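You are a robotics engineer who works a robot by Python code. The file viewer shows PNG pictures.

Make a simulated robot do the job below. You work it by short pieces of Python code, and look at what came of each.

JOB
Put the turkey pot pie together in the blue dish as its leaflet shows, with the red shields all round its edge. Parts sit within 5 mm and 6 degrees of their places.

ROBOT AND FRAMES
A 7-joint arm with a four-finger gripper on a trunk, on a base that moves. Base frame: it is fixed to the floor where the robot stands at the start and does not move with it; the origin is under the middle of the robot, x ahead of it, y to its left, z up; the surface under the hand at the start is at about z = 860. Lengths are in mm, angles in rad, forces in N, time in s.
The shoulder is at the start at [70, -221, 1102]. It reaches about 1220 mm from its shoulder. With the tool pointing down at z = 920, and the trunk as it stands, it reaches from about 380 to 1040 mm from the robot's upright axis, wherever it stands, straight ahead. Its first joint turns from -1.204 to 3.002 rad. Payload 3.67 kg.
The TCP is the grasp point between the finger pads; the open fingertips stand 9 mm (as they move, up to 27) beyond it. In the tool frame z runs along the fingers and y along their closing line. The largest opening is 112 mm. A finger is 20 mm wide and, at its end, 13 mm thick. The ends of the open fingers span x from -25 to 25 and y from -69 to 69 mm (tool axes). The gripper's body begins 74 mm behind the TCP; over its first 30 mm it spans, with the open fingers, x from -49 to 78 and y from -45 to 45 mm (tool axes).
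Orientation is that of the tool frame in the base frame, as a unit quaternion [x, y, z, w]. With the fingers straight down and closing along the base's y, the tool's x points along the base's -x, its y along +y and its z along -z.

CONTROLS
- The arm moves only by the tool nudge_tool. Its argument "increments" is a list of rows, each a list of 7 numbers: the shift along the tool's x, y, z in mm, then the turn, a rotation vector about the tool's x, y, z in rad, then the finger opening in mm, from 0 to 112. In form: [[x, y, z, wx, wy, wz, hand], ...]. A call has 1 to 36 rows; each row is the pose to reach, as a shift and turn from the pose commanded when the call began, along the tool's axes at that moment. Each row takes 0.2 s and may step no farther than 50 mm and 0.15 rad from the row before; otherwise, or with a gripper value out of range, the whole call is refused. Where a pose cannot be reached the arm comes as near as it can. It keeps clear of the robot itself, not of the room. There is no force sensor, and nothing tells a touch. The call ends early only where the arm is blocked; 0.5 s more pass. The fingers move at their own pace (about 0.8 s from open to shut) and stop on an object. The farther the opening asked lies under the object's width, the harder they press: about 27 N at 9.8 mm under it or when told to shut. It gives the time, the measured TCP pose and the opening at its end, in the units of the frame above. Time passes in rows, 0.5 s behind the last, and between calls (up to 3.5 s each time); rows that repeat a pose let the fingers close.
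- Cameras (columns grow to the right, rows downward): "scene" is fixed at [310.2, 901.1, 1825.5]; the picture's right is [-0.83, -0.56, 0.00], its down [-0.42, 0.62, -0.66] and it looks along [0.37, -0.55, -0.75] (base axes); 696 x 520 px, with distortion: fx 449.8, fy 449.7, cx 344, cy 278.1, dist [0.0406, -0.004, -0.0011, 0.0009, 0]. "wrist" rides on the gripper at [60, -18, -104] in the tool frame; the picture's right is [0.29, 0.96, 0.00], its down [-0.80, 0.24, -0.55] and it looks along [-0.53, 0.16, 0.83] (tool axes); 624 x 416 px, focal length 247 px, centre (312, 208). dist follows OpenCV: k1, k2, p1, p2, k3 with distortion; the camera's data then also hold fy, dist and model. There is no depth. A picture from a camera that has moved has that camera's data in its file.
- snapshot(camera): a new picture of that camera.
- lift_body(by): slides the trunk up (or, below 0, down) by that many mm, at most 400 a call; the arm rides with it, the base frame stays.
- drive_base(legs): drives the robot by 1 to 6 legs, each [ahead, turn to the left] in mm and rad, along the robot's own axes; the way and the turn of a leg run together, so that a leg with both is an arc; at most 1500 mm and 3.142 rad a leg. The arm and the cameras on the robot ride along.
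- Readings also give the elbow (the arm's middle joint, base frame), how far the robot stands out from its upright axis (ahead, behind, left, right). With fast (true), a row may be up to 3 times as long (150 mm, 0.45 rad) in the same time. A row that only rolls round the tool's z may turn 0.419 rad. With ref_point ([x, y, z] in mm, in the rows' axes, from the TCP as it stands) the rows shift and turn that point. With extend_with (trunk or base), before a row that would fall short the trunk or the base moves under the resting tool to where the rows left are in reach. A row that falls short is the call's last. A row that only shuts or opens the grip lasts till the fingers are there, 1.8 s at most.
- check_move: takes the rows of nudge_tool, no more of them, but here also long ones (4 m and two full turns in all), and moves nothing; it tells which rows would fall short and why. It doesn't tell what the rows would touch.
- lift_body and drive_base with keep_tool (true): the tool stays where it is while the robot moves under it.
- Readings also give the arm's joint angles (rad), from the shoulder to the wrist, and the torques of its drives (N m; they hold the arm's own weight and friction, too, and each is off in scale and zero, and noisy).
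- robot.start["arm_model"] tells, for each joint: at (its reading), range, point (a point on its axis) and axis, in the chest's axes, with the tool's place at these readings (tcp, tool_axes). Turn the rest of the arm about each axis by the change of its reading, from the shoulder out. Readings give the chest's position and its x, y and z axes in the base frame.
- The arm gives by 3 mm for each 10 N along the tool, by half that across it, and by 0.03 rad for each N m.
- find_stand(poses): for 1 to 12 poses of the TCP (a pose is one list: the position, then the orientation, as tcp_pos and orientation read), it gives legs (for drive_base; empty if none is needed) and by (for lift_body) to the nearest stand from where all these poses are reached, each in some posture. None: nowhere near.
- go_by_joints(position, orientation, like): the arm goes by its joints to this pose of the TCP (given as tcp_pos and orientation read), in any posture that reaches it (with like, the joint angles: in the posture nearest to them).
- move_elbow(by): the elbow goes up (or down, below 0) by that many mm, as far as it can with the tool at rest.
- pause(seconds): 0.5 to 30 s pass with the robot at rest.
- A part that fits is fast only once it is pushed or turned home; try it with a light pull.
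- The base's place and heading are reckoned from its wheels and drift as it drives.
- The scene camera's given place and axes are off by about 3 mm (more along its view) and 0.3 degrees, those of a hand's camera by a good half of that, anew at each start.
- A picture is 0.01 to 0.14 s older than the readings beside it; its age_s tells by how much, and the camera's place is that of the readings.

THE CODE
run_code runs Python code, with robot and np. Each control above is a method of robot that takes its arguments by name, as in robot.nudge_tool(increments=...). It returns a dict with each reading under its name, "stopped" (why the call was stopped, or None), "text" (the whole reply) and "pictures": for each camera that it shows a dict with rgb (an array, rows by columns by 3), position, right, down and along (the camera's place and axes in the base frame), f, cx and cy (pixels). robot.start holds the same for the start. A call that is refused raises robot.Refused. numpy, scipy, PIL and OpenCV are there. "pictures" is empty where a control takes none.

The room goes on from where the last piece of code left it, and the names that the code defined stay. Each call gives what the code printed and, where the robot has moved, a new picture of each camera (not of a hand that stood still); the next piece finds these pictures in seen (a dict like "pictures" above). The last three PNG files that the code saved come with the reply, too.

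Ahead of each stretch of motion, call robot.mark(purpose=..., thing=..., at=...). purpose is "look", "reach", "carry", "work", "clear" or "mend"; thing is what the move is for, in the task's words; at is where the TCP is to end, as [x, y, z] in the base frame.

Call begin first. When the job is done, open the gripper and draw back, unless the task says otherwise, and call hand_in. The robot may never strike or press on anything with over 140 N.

Request:
begin()

```text
The code runs in /workdir/runs/start0.
clock: 0.0
tcp_pos: [670.1, -297.9, 1178.2]
orientation: [0.001, 1.0, 0.0, 0.001]
finger_gap: 111.8
joint angles: [2.894, 0.051, -0.108, 1.813, -0.026, -1.077, -0.105]
joint torques: [28.29, -2.6, -1.83, -15.96, 0.1, -0.15, 0.19]
elbow: [233.3, -249.7, 1595.8]
trunk travel left (down, up): [-550.0, 290.0]
robot x, y, heading: [-2.3, -1.1, 0.003]
stands out: [725.0, 280.0, 300.0, 377.0]
chest position: [0.2, -0.9, 1101.7]
chest axes: [[1.0, 0.0, -0.0001], [0.0, 1.0, 0.0003], [0.0001, -0.0003, 1.0]]
at 0 s; pictures: scene, wrist
```

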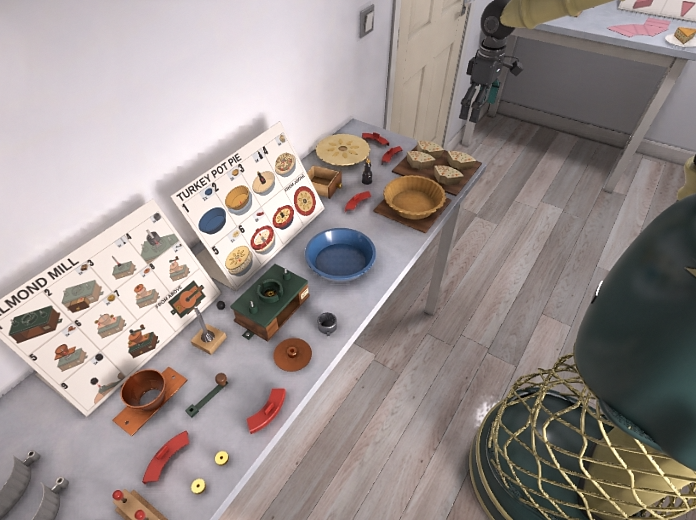

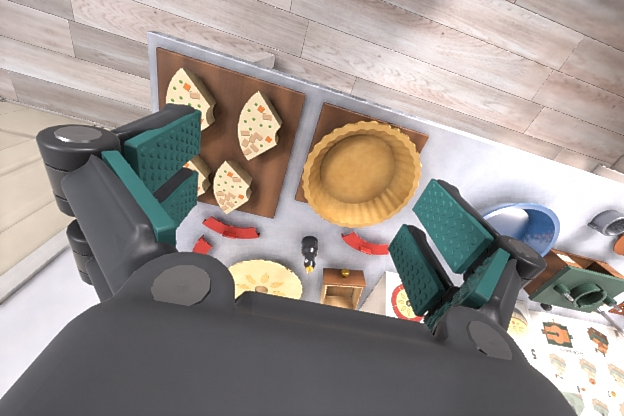

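```python
from PIL import Image
import cv2, os
print(robot.start.keys())
for k,v in robot.start.items():
    if k!='pictures': print(k, v)
for c,p in robot.start['pictures'].items():
    print(c,{k:v for k,v in p.items() if k!='rgb'})
S0=robot.start['pictures']['scene']; W0=robot.start['pictures']['wrist']
def crop(p,box,s,name):
    im=Image.fromarray(p['rgb'] if isinstance(p,dict) else p).crop(box)
    im=im.resize((int(im.width*s),int(im.height*s)),Image.LANCZOS); im.save(name)
crop(S0,(160,110,340,300),6,'a.png')
crop(S0,(290,110,500,300),5,'b.png')
crop(W0,(130,20,450,320),4,'c.png')
print(os.listdir('.'))
```

```text
dict_keys(['stopped', 'text', 'clock', 'tcp_pos', 'orientation', 'finger_gap', 'joint angles', 'joint torques', 'elbow', 'trunk travel left (down, up)', 'robot x, y, heading', 'stands out', 'chest position', 'chest axes', 'pictures', 'arm_model'])
stopped None
text clock: 0.0
tcp_pos: [670.1, -297.9, 1178.2]
orientation: [0.001, 1.0, 0.0, 0.001]
finger_gap: 111.8
joint angles: [2.894, 0.051, -0.108, 1.813, -0.026, -1.077, -0.105]
joint torques: [28.29, -2.6, -1.83, -15.96, 0.1, -0.15, 0.19]
elbow: [233.3, -249.7, 1595.8]
trunk travel left (down, up): [-550.0, 290.0]
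robot x, y, heading: [-2.3, -1.1, 0.003]
stands out: [725.0, 280.0, 300.0, 377.0]
chest position: [0.2, -0.9, 1101.7]
chest axes: [[1.0, 0.0, -0.0001], [0.0, 1.0, 0.0003], [0.0001, -0.0003, 1.0]]
clock 0.0
tcp_pos [670.1, -297.9, 1178.2]
orientation [0.001, 1.0, 0.0, 0.001]
finger_gap 111.8
joint angles [2.894, 0.051, -0.108, 1.813, -0.026, -1.077, -0.105]
joint torques [28.29, -2.6, -1.83, -15.96, 0.1, -0.15, 0.19]
elbow [233.3, -249.7, 1595.8]
trunk travel left (down, up) [-550.0, 290.0]
robot x, y, heading [-2.3, -1.1, 0.003]
stands out [725.0, 280.0, 300.0, 377.0]
chest position [0.2, -0.9, 1101.7]
chest axes [[1.0, 0.0, -0.0001], [0.0, 1.0, 0.0003], [0.0001, -0.0003, 1.0]]
arm_model {'at': [2.89323, 0.05044, -0.10804, 1.8127, -0.02548, -1.07669, -0.10489], 'range': [[-1.15192, 2.96706], [-0.40143, 2.56563], [-2.56563, 2.56563], [0.03491, 2.51327], [-2.86234, 2.86234], [-2.00713, 2.00713], [-3.00197, 3.00197]], 'point': [[69.8, -135.8, 0.1], [69.8, -221.1, 0.2], [108.1, -229.0, 151.2], [232.6, -251.2, 494.5], [384.2, -268.1, 453.9], [670.0, -298.3, 299.1], [670.0, -298.3, 244.1]], 'axis': [[0.0, -1.0, 0.0003], [0.9694, -0.0001, -0.2456], [0.2453, -0.0502, 0.9681], [0.1168, 0.9929, 0.0219], [0.8756, -0.0925, -0.474], [-0.1048, -0.9945, 0.0006], [0.0002, -0.0006, -1.0]], 'slides': [False, False, False, False, False, False, False], 'tcp': [670.1, -298.4, 77.6], 'tool_axes': [[-1.0, 0.0, -0.0002], [0.0, 1.0, -0.0006], [0.0002, -0.0006, -1.0]]}
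scene {'position': array([ 310.2,  901.1, 1825.5]), 'right': array([-0.8261, -0.5636,  0.    ]), 'down': array([-0.4221,  0.6186, -0.6627]), 'along': array([ 0.3735, -0.5474, -0.7489]), 'f': 449.8, 'cx': 344.0, 'cy': 278.1, 'fy': 449.7, 'dist': array([ 0.0406, -0.004 , -0.0011,  0.0009,  0.    ]), 'model': 'radial', 'age_s': 0.025}
wrist {'position': array([ 610.8, -315.8, 1283.5]), 'right': array([-0.2875,  0.9578, -0.    ]), 'down': array([0.7981, 0.2396, 0.5528]), 'along': array([ 0.5295,  0.1589, -0.8333]), 'f': 247.0, 'cx': 312.0, 'cy': 208.0, 'age_s': 0.016}
['now.json', '.link', '.new', 'a.png', '.mark', 'c.png', '.shown', 'printed.txt', 'pics', 'b.png']
at 0 s; pictures: a.png, b.png, c.png
```

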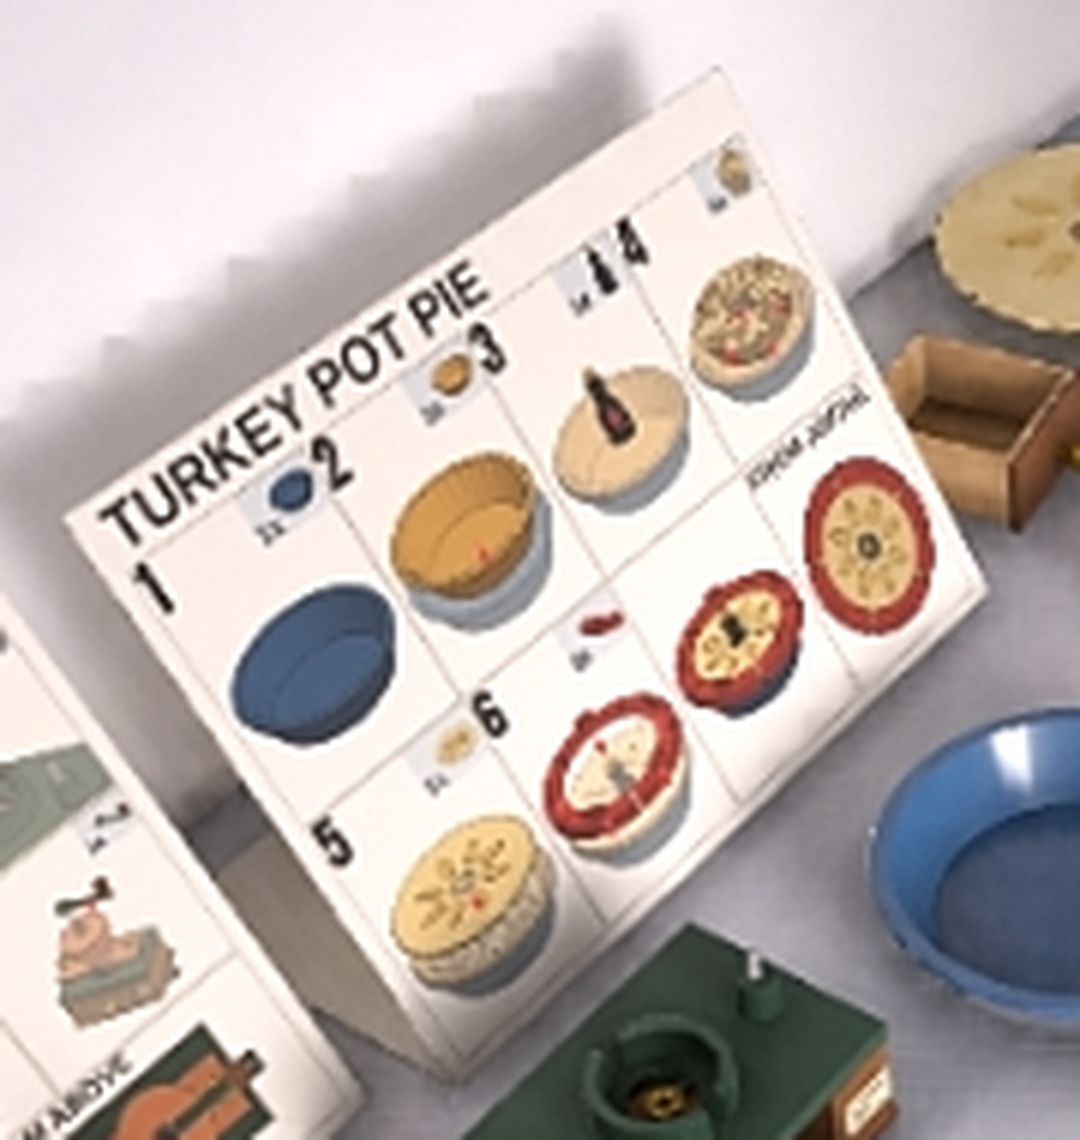

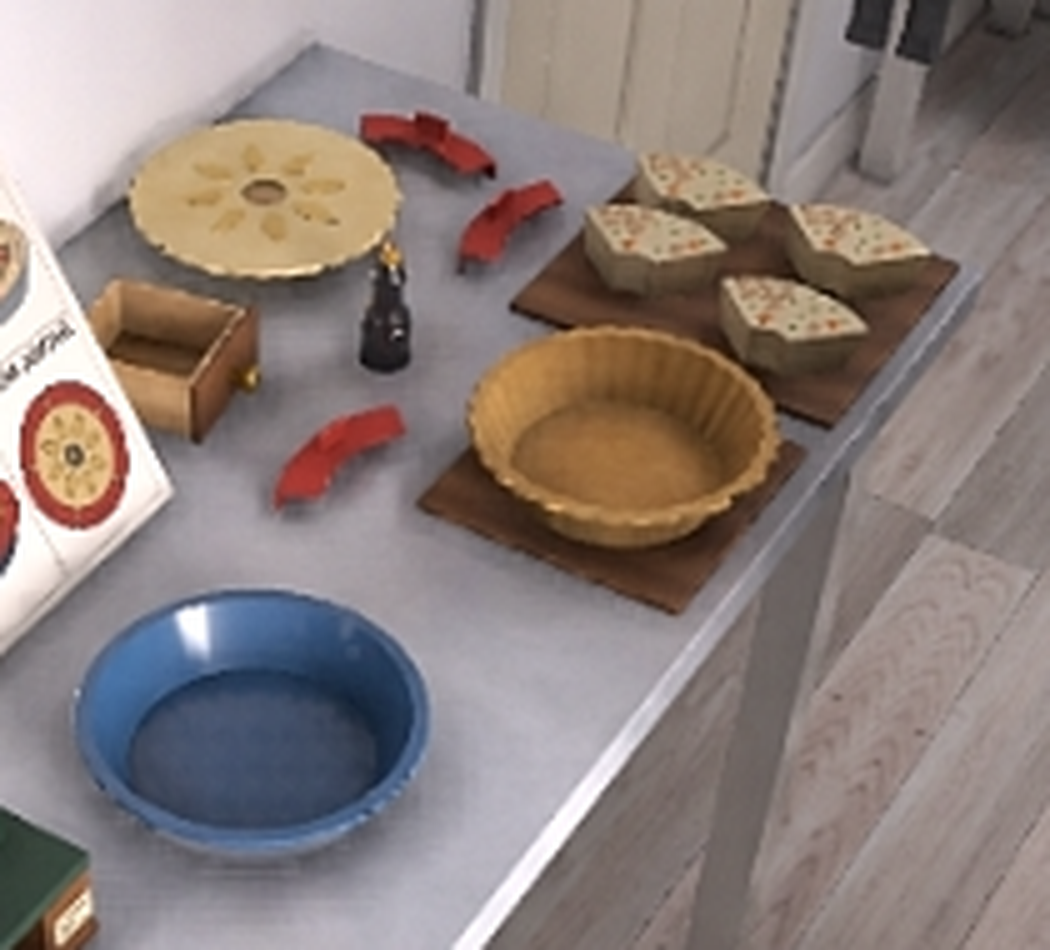

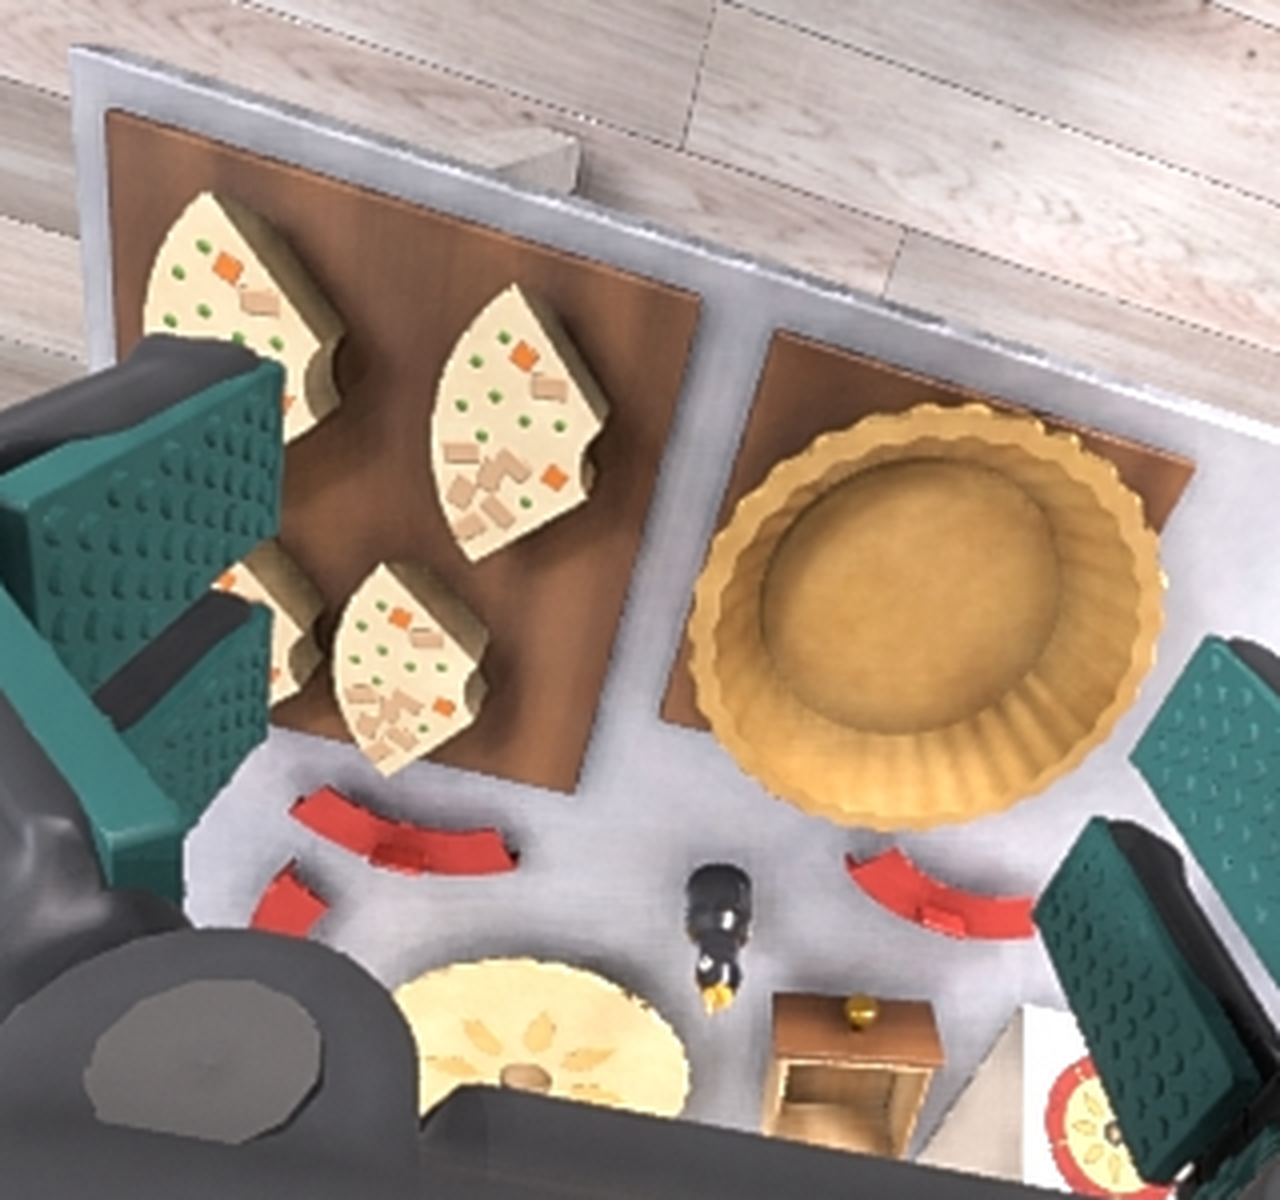

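```python
from scipy.spatial.transform import Rotation as Rot
np.set_printoptions(precision=2,suppress=True,linewidth=150)
def camR(p):
    R=np.array([p['right'],p['down'],p['along']],float); U,_,Vt=np.linalg.svd(R); return U@Vt
def camK(p): return np.array([[p['f'],0,p['cx']],[0,p.get('fy',p['f']),p['cy']],[0,0,1.]])
def camD(p): return np.array(p.get('dist',np.zeros(5)),float)
def ray(p,uv):
    uv=np.atleast_2d(np.array(uv,float))
    n=cv2.undistortPoints(uv.reshape(-1,1,2),camK(p),camD(p)).reshape(-1,2)
    d=np.c_[n,np.ones(len(n))]@camR(p)
    return d/np.linalg.norm(d,axis=1,keepdims=True)
def onz(p,uv,z):
    d=ray(p,uv); o=np.array(p['position'],float)
    r=o+d*((z-o[2])/d[:,2:3])
    return r[0] if np.ndim(uv)==1 else r
def proj(p,X):
    X=np.array(X,float); one=X.ndim==1
    Xc=(np.atleast_2d(X)-p['position'])@camR(p).T
    uv,_=cv2.projectPoints(Xc,np.zeros(3),np.zeros(3),camK(p),camD(p))
    uv=uv.reshape(-1,2); return uv[0] if one else uv
def tri(obs):
    A=np.zeros((3,3));b=np.zeros(3)
    for p,uv in obs:
        d=ray(p,uv)[0];M=np.eye(3)-np.outer(d,d);A+=M;b+=M@p['position']
    X=np.linalg.solve(A,b)
    return X,[float(np.linalg.norm(np.cross(X-p['position'],ray(p,uv)[0]))) for p,uv in obs]
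def ortho(p,x0,x1,y0,y1,z,s=3,name=None,grid=50):
    # picture: up=+x, right=-y
    xs=np.arange(x1,x0,-1/s); ys=np.arange(y1,y0,-1/s)
    Y,X=np.meshgrid(ys,xs)
    uv=proj(p,np.c_[X.ravel(),Y.ravel(),np.full(X.size,z)]).astype(np.float32).reshape(X.shape+(2,))
    im=cv2.remap(p['rgb'],uv[...,0],uv[...,1],cv2.INTER_CUBIC)
    im=np.ascontiguousarray(im)
    if grid:
        for x in np.arange(np.ceil(x0/grid)*grid,x1,grid):
            r=int((x1-x)*s); cv2.line(im,(0,r),(12,r),(0,255,0),1); cv2.putText(im,str(int(x)),(14,r+4),0,0.4,(0,255,0),1)
            for y in np.arange(np.ceil(y0/grid)*grid,y1,grid):
                c=int((y1-y)*s); cv2.drawMarker(im,(c,r),(0,255,0),0,7,1)
        for y in np.arange(np.ceil(y0/grid)*grid,y1,grid):
            c=int((y1-y)*s); cv2.putText(im,str(int(y)),(c-12,12),0,0.4,(0,255,0),1)
    if name: Image.fromarray(im).save(name)
    return im
ortho(S0,520,1150,-550,1000,860,1.1,'a.png',100)
crop(S0,(0,340,320,520),4,'b.png')
# rectify leaflet
src=np.float32([[160+65/6,110+518/6],[160+718/6,110+66/6],[160+987/6,110+592/6],[160+460/6,110+1062/6]])-0.5
H=cv2.getPerspectiveTransform(src,np.float32([[0,0],[1400,0],[1400,1000],[0,1000]]))
Image.fromarray(cv2.warpPerspective(S0['rgb'],H,(1400,1000),flags=cv2.INTER_LANCZOS4)).save('c.png')
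```

```text
at 0 s; pictures: a.png, b.png, c.png
```

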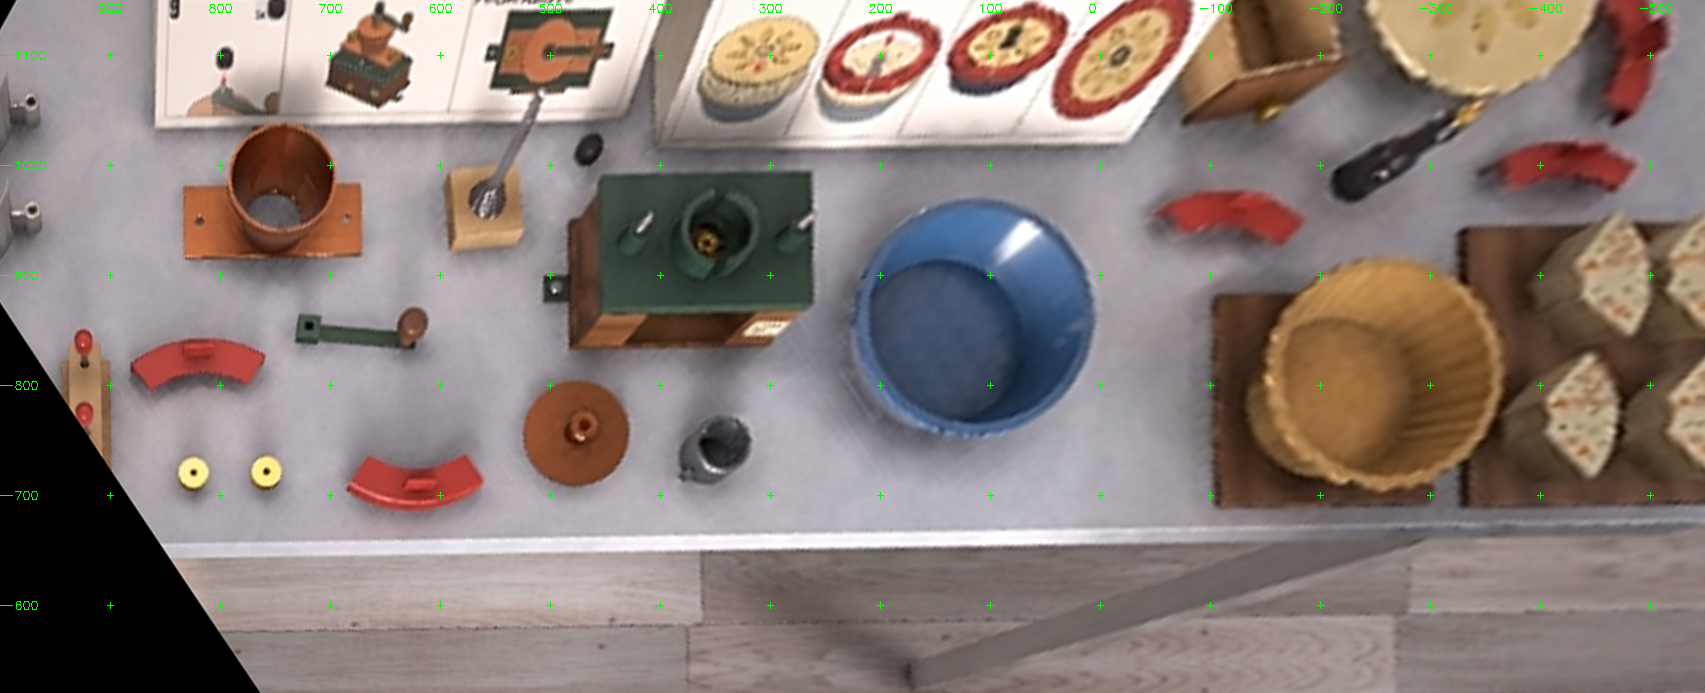

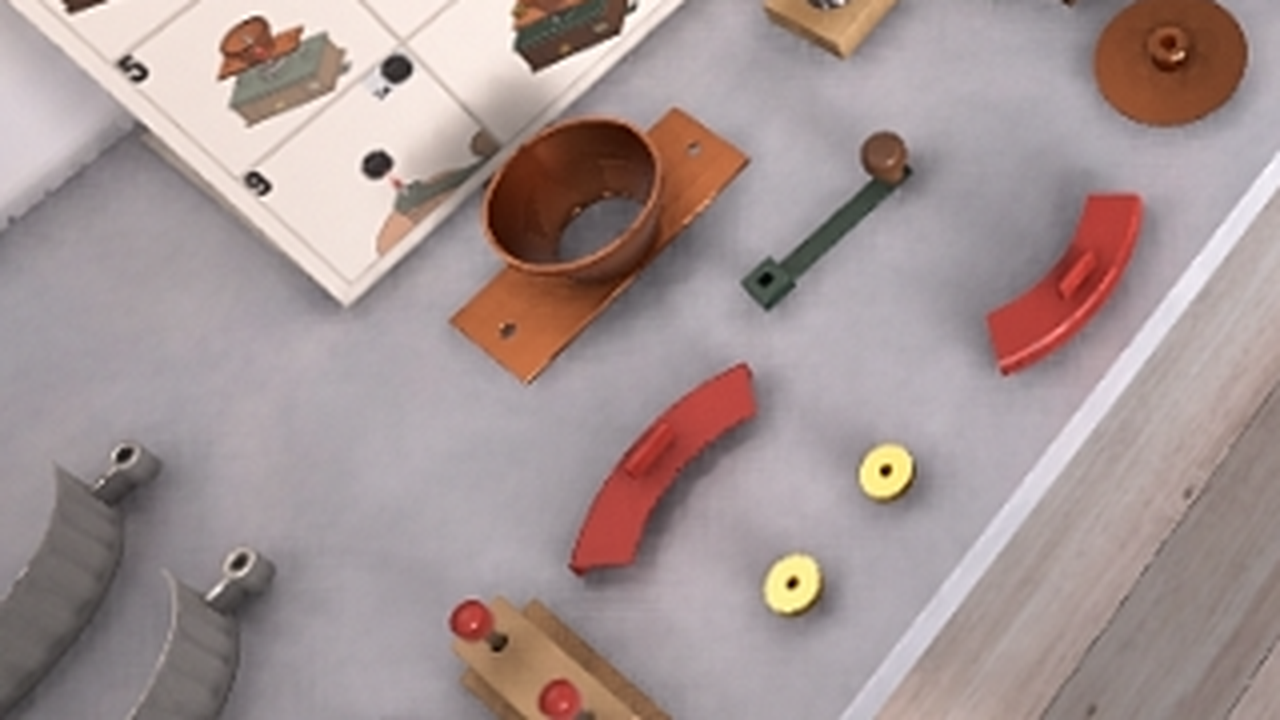

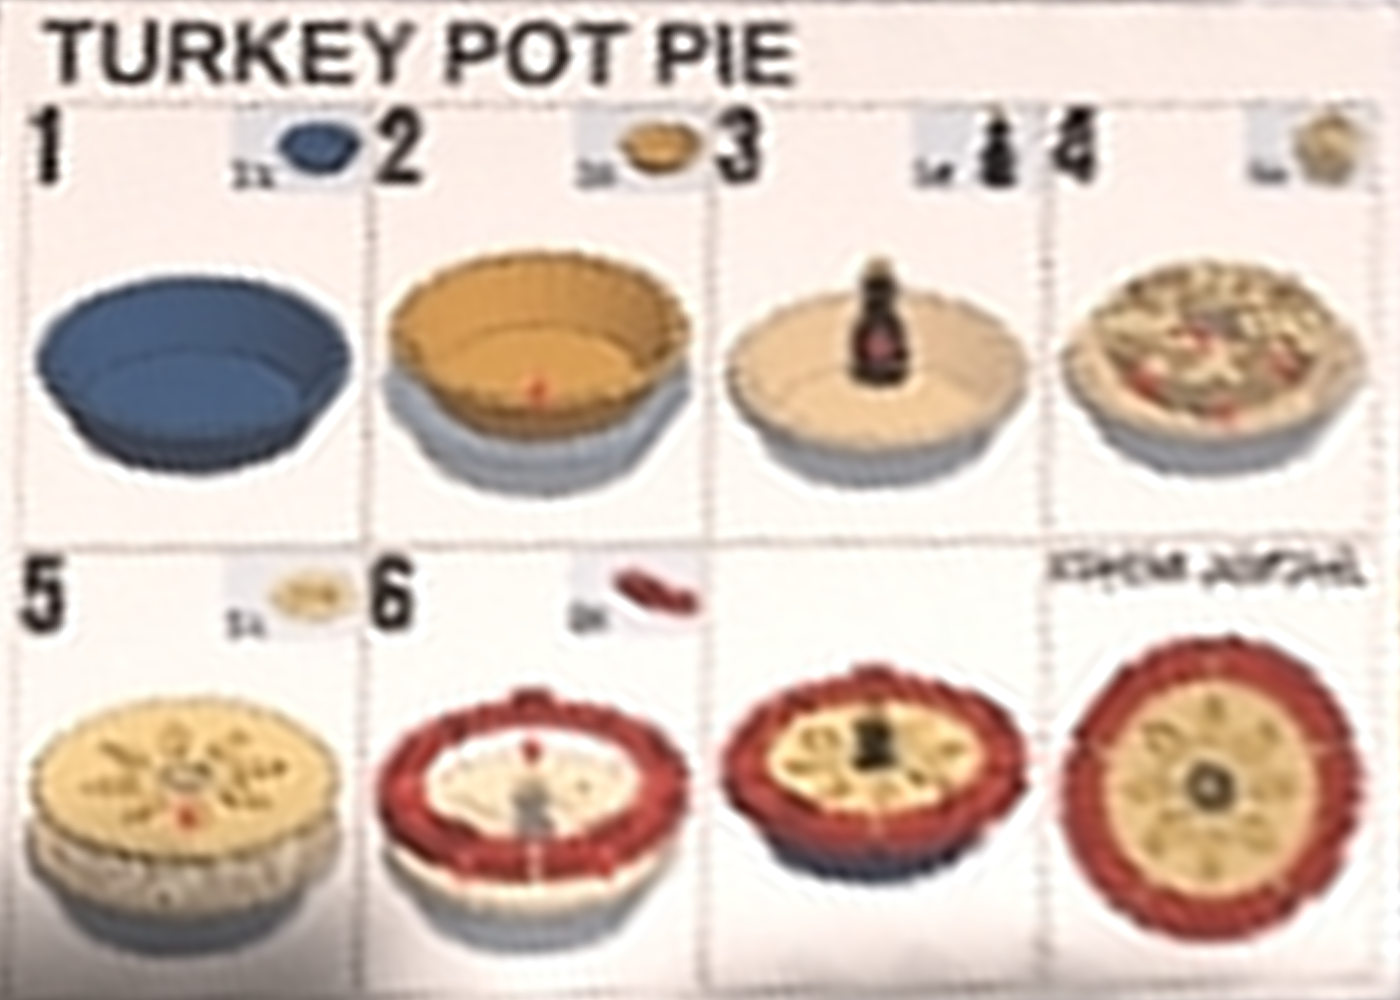

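```python
crop(S0,(395,130,490,205),12,'a.png')
crop(W0,(150,55,300,225),7,'b.png')
crop(S0,(308,122,412,217),11,'c.png')
```

```text
at 0 s; pictures: a.png, b.png, c.png
```

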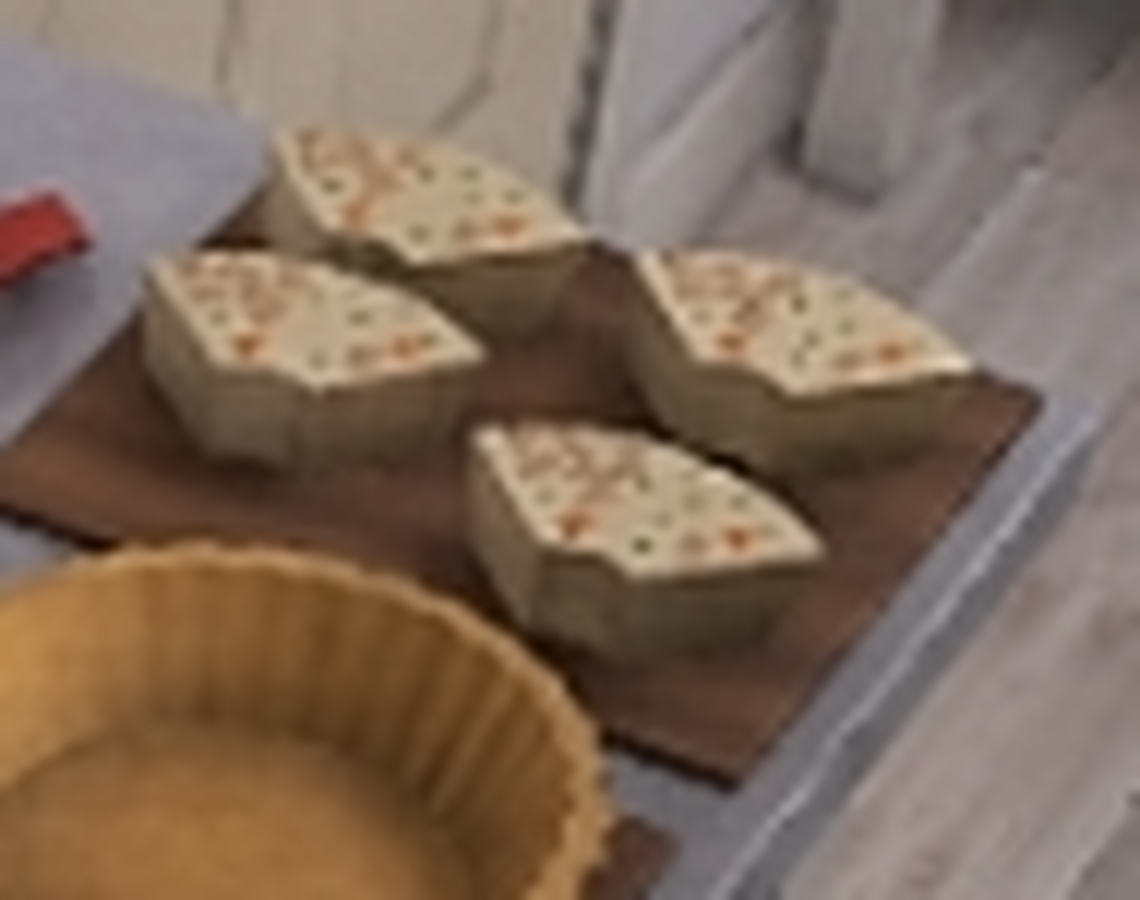

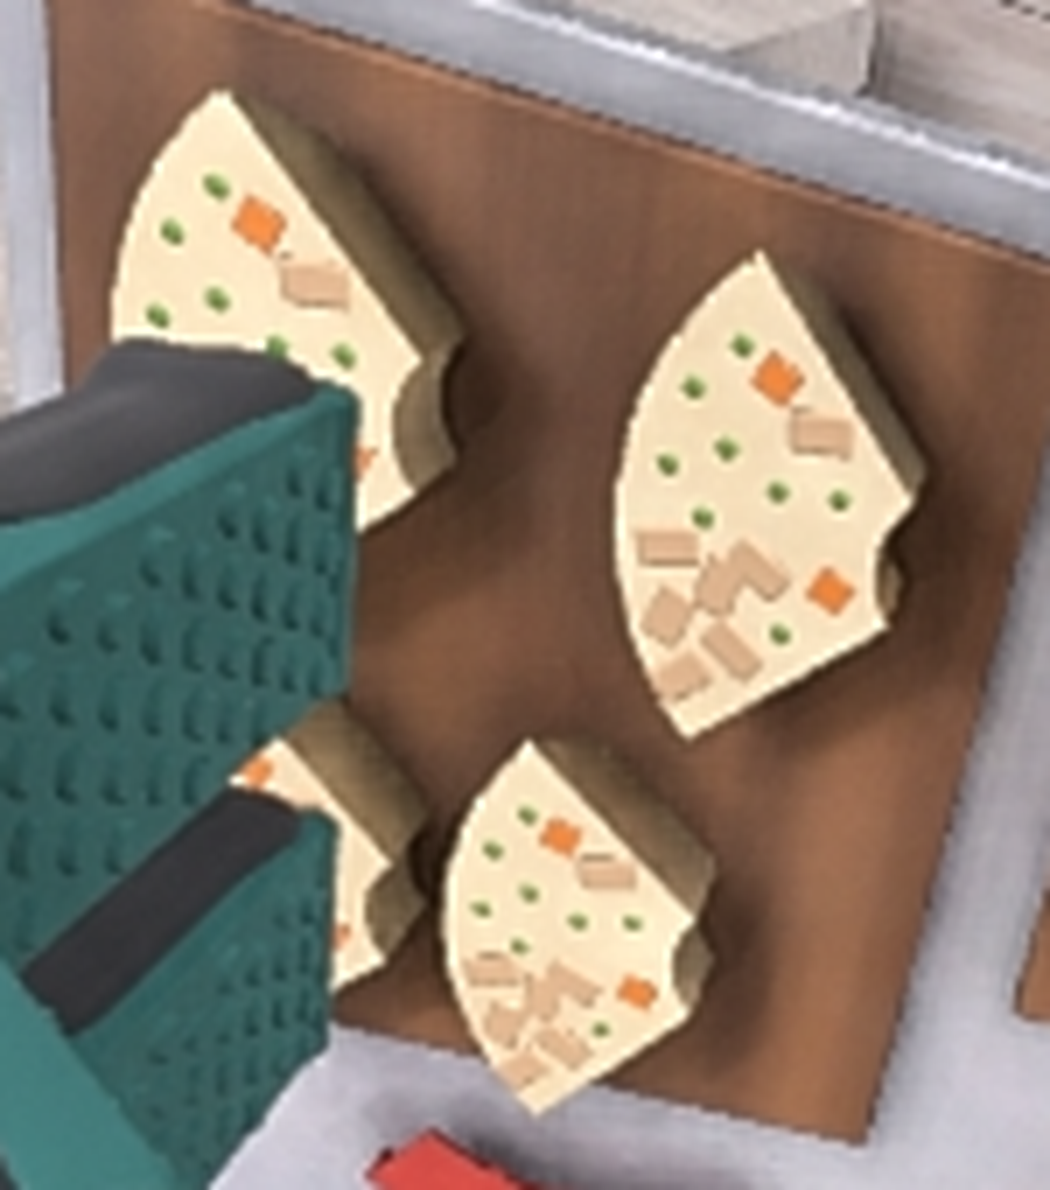

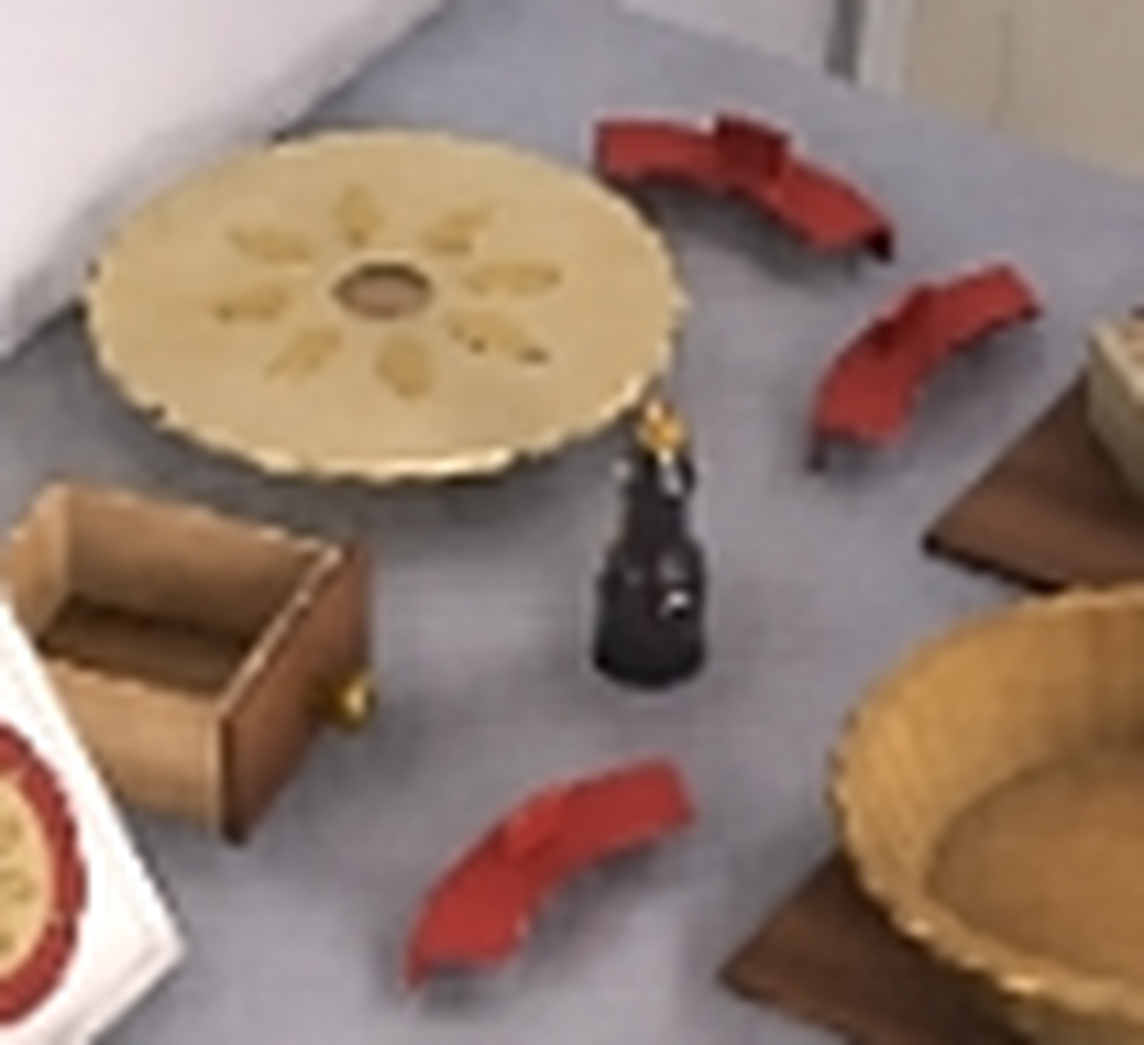

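```python
def cp(box,s,x,y): return np.array([box[0]+x/s-0.5,box[1]+y/s-0.5])
sa=lambda x,y:cp((395,130),12,x,y); wb=lambda x,y:cp((150,55),7,x,y); sc=lambda x,y:cp((308,122),11,x,y)
wc=lambda x,y:cp((130,20),4,x,y); sb=lambda x,y:cp((290,110),5,x,y)
pairs={'A tip near':(sa(826,552),wb(760,250)),'A tip far':(sa(472,428),wb(688,742)),'A in near':(sa(632,577),wb(915,497)),'A in far':(sa(540,545),wb(888,628)),
'B tip near':(sa(488,356),wb(530,738)),'B tip far':(sa(148,260),wb(537,1116)),'B in near':(sa(312,388),wb(695,918)),'B in far':(sa(220,362),wb(688,1015)),
'C tip near':(sa(978,368),wb(226,88)),'C in near':(sa(795,395),wb(421,358)),
'A carrot':(sa(738,540),wb(777,379)),'A carrot2':(sa(573,524),wb(829,591)),'B carrot':(sa(405,349),wb(560,836)),'B c2':(sa(248,345),wb(637,993)),
'board near-left':(sb(832,425),wc(700,295)),'board far-left':(sb(510,305),wc(575,793)),'board near right':(sb(960,263),wc(107,108)),
'board2 near-left':(sb(679,610),wc(1195,465)),'board2 near-right':(sb(806,450),wc(780,330)),
'table corner':(sb(982,265),wc(72,45)),'lid hole':(sc(383,290),wc(525,1078)),'beak':(sc(660,420),wc(716,998)),'knob':(sc(348,700),wc(862,1011)),
}
for k,(a,b) in pairs.items():
    X,r=tri([(S0,a),(W0,b)]); print(k,X,np.round(r,1))
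ortho(W0,660,1150,-600,0,915,2,'a.png')
ortho(S0,660,1200,-600,300,915,1.6,'b.png')
```

```text
A tip near [ 687.06 -370.23  915.2 ] [5.2 5.2]
A tip far [ 795.98 -369.74  912.08] [6.3 6.3]
A in near [ 726.42 -331.25  913.05] [6.3 6.3]
A in far [ 755.46 -331.07  912.2 ] [5.5 5.5]
B tip near [ 807.55 -405.12  910.96] [7.7 7.7]
B tip far [ 916.1  -394.    908.88] [7.1 7.1]
B in near [ 843.15 -361.82  910.8 ] [7.2 7.2]
B in far [ 872.46 -359.66  909.5 ] [7.1 7.1]
C tip near [ 686.31 -467.18  921.62] [4.4 4.4]
C in near [ 725.71 -431.99  916.6 ] [5. 5.]
A carrot [ 710.23 -363.23  913.68] [5.3 5.3]
A carrot2 [ 751.62 -345.07  912.22] [6.1 6.1]
B carrot [ 830.66 -396.21  909.8 ] [7. 7.]
B c2 [ 870.36 -373.2   908.51] [7.2 7.2]
board near-left [ 677.78 -308.02  880.36] [5.1 5.1]
board far-left [ 925.08 -306.97  874.42] [7. 7.]
board near right [ 677.39 -511.71  892.43] [4.9 4.9]
board2 near-left [680.49 -93.66 875.77] [3.8 3.8]
board2 near-right [ 680.95 -275.38  879.46] [5.1 5.1]
table corner [ 663.76 -522.52  889.97] [5.7 5.7]
lid hole [1129.16 -293.96  896.67] [8.4 8.4]
beak [ 972.85 -217.01  949.1 ] [7.9 7.9]
knob [1018.99 -115.01  890.16] [6.8 6.8]
at 0 s; pictures: a.png, b.png
```

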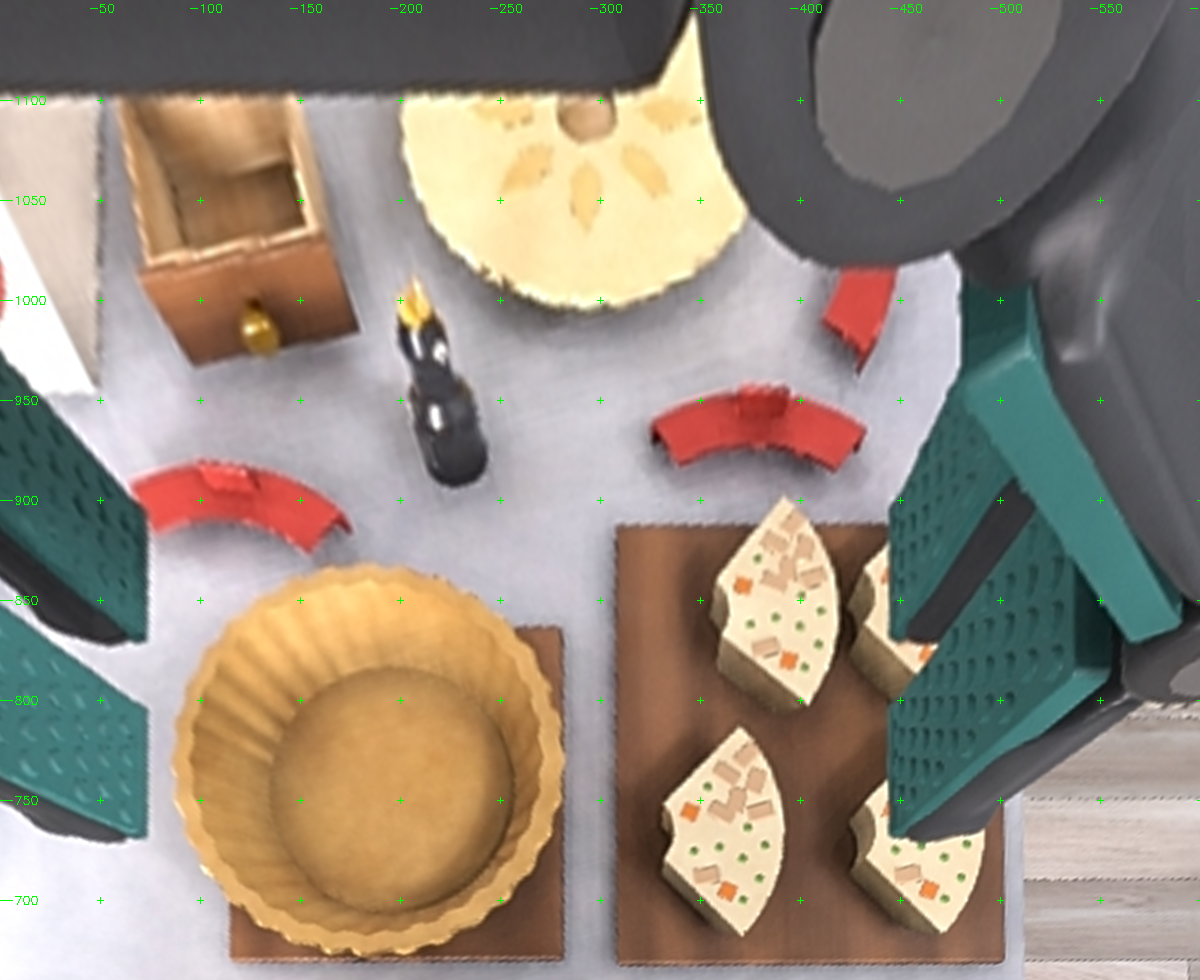

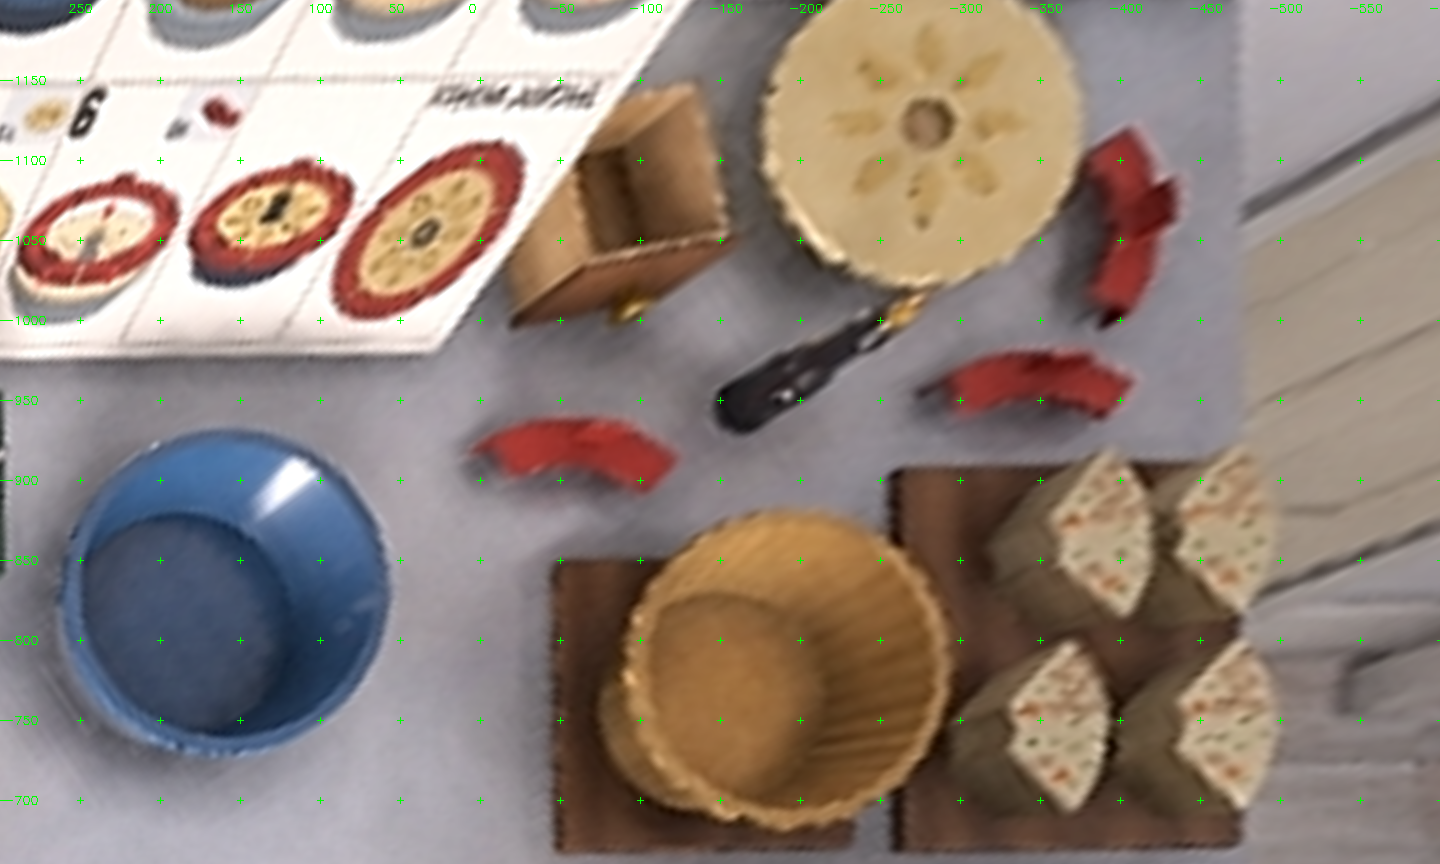

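```python
from scipy.optimize import least_squares
def adj(p,d):
    q=dict(p); R=Rot.from_rotvec(d[3:6]).as_matrix()
    q['position']=np.array(p['position'])+d[:3]
    for k in('right','down','along'): q[k]=R@np.array(p[k])
    return q
names=list(pairs)
X0=np.array([tri([(S0,pairs[k][0]),(W0,pairs[k][1])])[0] for k in names])
def res(v):
    s=adj(S0,v[:6]); w=adj(W0,v[6:12]); zw,zb=v[12:14]; X=v[14:].reshape(-1,3)
    r=[v[:3]/3.5,v[3:6]/0.005,v[6:9]/1.7,v[9:12]/0.003]
    r.append(((proj(s,X)-np.array([pairs[k][0] for k in names]))/0.5).ravel())
    r.append(((proj(w,X)-np.array([pairs[k][1] for k in names]))/0.5).ravel())
    for k,x in zip(names,X):
        if k[:2] in('A ','B ','C '): r.append([(x[2]-zw)/0.7])
        if k.startswith('board'): r.append([(x[2]-zb)/0.7])
        if k.startswith('table'): r.append([(x[2]-860)/3])
    return np.concatenate(r)
o=least_squares(res,np.r_[np.zeros(12),910,868,X0.ravel()],loss='soft_l1')
v=o.x; print(v[:3],np.degrees(v[3:6]),v[6:9],np.degrees(v[9:12]),v[12:14],o.cost)
for k,x in zip(names,v[14:].reshape(-1,3)):
    print(k,x,proj(adj(S0,v[:6]),x)-pairs[k][0],proj(adj(W0,v[6:12]),x)-pairs[k][1])
dS=v[:6].copy()
```

```text
[-0.54  0.75 -1.  ] [ 0.41  0.19 -0.25] [ 0.13 -0.17 -0.07] [-0.01 -0.04  0.05] [897.61 864.86] 5.967869995533705
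A tip near [ 685.75 -373.83  897.59] [0.09 0.01] [0.   0.03]
A tip far [ 796.21 -371.85  897.65] [-0.19 -0.03] [-0.01 -0.09]
A in near [ 725.09 -332.77  897.62] [0.26 0.18] [-0.03  0.12]
A in far [ 755.25 -332.24  897.64] [-0.27 -0.07] [ 0.   -0.13]
B tip near [ 806.55 -407.81  897.51] [ 0.48 -0.  ] [0.03 0.18]
B tip far [ 916.04 -394.89  897.68] [-0.31 -0.11] [ 0.   -0.19]
B in near [ 843.11 -363.07  897.68] [-0.09  0.15] [-0.05 -0.03]
B in far [ 872.24 -360.4   897.66] [-0.15  0.  ] [-0.02 -0.08]
C tip near [ 687.05 -478.17  897.68] [-0.35  0.11] [-0.04 -0.08]
C in near [ 726.56 -438.45  897.6 ] [-0.38 -0.19] [ 0.03 -0.14]
A carrot [ 709.32 -366.07  897.55] [-0.   -0.15] [ 0.04 -0.02]
A carrot2 [ 750.94 -346.76  897.58] [ 0.04 -0.04] [0.01 0.01]
B carrot [ 830.08 -398.11  897.5 ] [ 0.12 -0.23] [0.07 0.03]
B c2 [ 869.56 -373.98  897.54] [ 0.03 -0.18] [ 0.05 -0.01]
board near-left [ 675.59 -308.83  864.81] [ 0.18 -0.04] [0.02 0.07]
board far-left [ 923.88 -306.34  864.81] [-0.02 -0.19] [ 0.06 -0.04]
board near right [ 677.67 -526.87  864.91] [0.06 0.21] [-0.04  0.04]
board2 near-left [678.31 -89.27 864.95] [-0.41 -0.04] [-0.02 -0.2 ]
board2 near-right [ 678.69 -275.07  864.83] [ 0.15 -0.  ] [0.01 0.06]
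table corner [ 662.56 -539.69  860.98] [0.78 0.34] [-0.04  0.17]
lid hole [1125.45 -292.23  890.04] [0.08 0.18] [-0.05  0.12]
beak [ 970.28 -215.3   941.6 ] [0.17 0.3 ] [-0.06  0.18]
knob [1016.89 -112.83  883.09] [-0.01 -0.01] [ 0.   -0.01]
at 0 s; pictures: none, as the robot has not moved
```

```python
S=adj(S0,dS)
from scipy.ndimage import map_coordinates, gaussian_filter1d
def circ(c,r,a): return np.c_[c[0]+r*np.cos(a),c[1]+r*np.sin(a),np.full(len(a),c[2])]
def samp(p,uv):
    im=p['rgb'].astype(float)
    return np.stack([map_coordinates(im[...,k],[uv[...,1],uv[...,0]],order=1,mode='nearest') for k in range(3)],-1)
def edgepts(p,c,r,a0=0,a1=360,w=3,n=90,feat=None,thr=4):
    a=np.radians(np.linspace(a0,a1,n,endpoint=False)); u=proj(p,circ(c,r,a)); t=proj(p,circ(c,r,a+0.01))-u
    nn=np.c_[t[:,1],-t[:,0]]; nn/=np.linalg.norm(nn,axis=1,keepdims=True)
    o=proj(p,circ(c,r+1,a))-u; nn*=np.sign((nn*o).sum(1))[:,None]
    s=np.arange(-w,w+.01,0.125); P=samp(p,u[:,None]+s[None,:,None]*nn[:,None])
    if feat is None: g=np.linalg.norm(gaussian_filter1d(P,4,axis=1,order=1,mode='nearest'),axis=2)*8
    else: g=-gaussian_filter1d(P@np.array(feat,float),4,axis=1,order=1,mode='nearest')*8
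    i=g.argmax(1); ok=(i>1)&(i<len(s)-2)&(g.max(1)>thr)&(u[:,0]>2)&(u[:,1]>2)&(u[:,0]<p['rgb'].shape[1]-3)&(u[:,1]<p['rgb'].shape[0]-3)
    return (u+s[i][:,None]*nn)[ok]
def fitcirc(views,c,r,fixz=False,fixr=False,it=3,w=3,feat=None,pr=True):
    c=np.array(c,float)
    for k in range(it):
        E=[(p,np.vstack([edgepts(p,c,r,a0,a1,w=(w if k==0 else min(w,2.5)),n=max(8,int((a1-a0)/3)),feat=feat) for a0,a1 in rs])) for p,rs in views]
        def f(v):
            z=c[2] if fixz else v[2]; rr=r if fixr else v[3]
            out=[]
            for p,e in E:
                Q=onz(p,e,z); out.append((np.hypot(Q[:,0]-v[0],Q[:,1]-v[1])-rr)/(np.linalg.norm(Q-p['position'],axis=1)/p['f']))
            return np.concatenate(out+[[1e-3*(v[2]-c[2]),1e-3*(v[3]-r)]])
        o=least_squares(f,np.r_[c,r],loss='cauchy',f_scale=0.5); c=o.x[:3].copy(); r=o.x[3]
    if pr: print('c',c,'r %.1f'%r,'med px %.2f'%np.median(np.abs(o.fun)),[len(e) for p,e in E])
    return c,r
def show(p,box,s,name,curves=(),pts=()):
    im=np.array(Image.fromarray(p['rgb']).crop(box).resize((int((box[2]-box[0])*s),int((box[3]-box[1])*s)),Image.LANCZOS))
    cols=[(0,255,0),(255,0,255),(0,255,255),(255,255,0),(255,0,0),(0,0,255)]
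    for i,C in enumerate(curves):
        u=(proj(p,C)+0.5-box[:2])*s
        cv2.polylines(im,[np.int32(u*16)],False,cols[i%6],1,cv2.LINE_AA,4)
    for X in pts:
        u=(proj(p,X)+0.5-box[:2])*s; cv2.drawMarker(im,(int(u[0]),int(u[1])),(0,255,0),0,9,1)
    if name: Image.fromarray(im).save(name)
    return im
AA=np.linspace(0,2*np.pi,120)
cr=fitcirc([(S,[(0,360)]),(W0,[(0,360)])],[770,-183,905],100,w=4)
cf=fitcirc([(S,[(-150,60)]),(W0,[(0,360)])],[772,-183,868],67,w=4)
dr=fitcirc([(S,[(0,360)]),(W0,[(150,260)])],[828,140,900],103,w=5)
df=fitcirc([(S,[(-150,60)])],[828,140,864],72,w=5,fixz=True)
lr=fitcirc([(S,[(0,360)]),(W0,[(100,230)])],[1125,-292,890],100,w=4)
cs=[circ(*x,AA) for x in(cr,cf,dr,df,lr)]
show(S,(290,120,460,295),6,'a.png',cs); show(W0,(210,100,600,320),3.5,'b.png',cs)
```

```text
c [ 772.47 -181.86  908.72] r 99.2 med px 0.40 [120, 120]
c [ 773.38 -181.2   869.65] r 69.3 med px 0.24 [70, 119]
c [832.58 151.57 893.22] r 102.1 med px 0.25 [120, 34]
c [820.6  161.63 864.  ] r 79.1 med px 0.30 [70]
c [1124.92 -291.73  888.17] r 99.9 med px 0.24 [120, 43]
at 0 s; pictures: a.png, b.png
```

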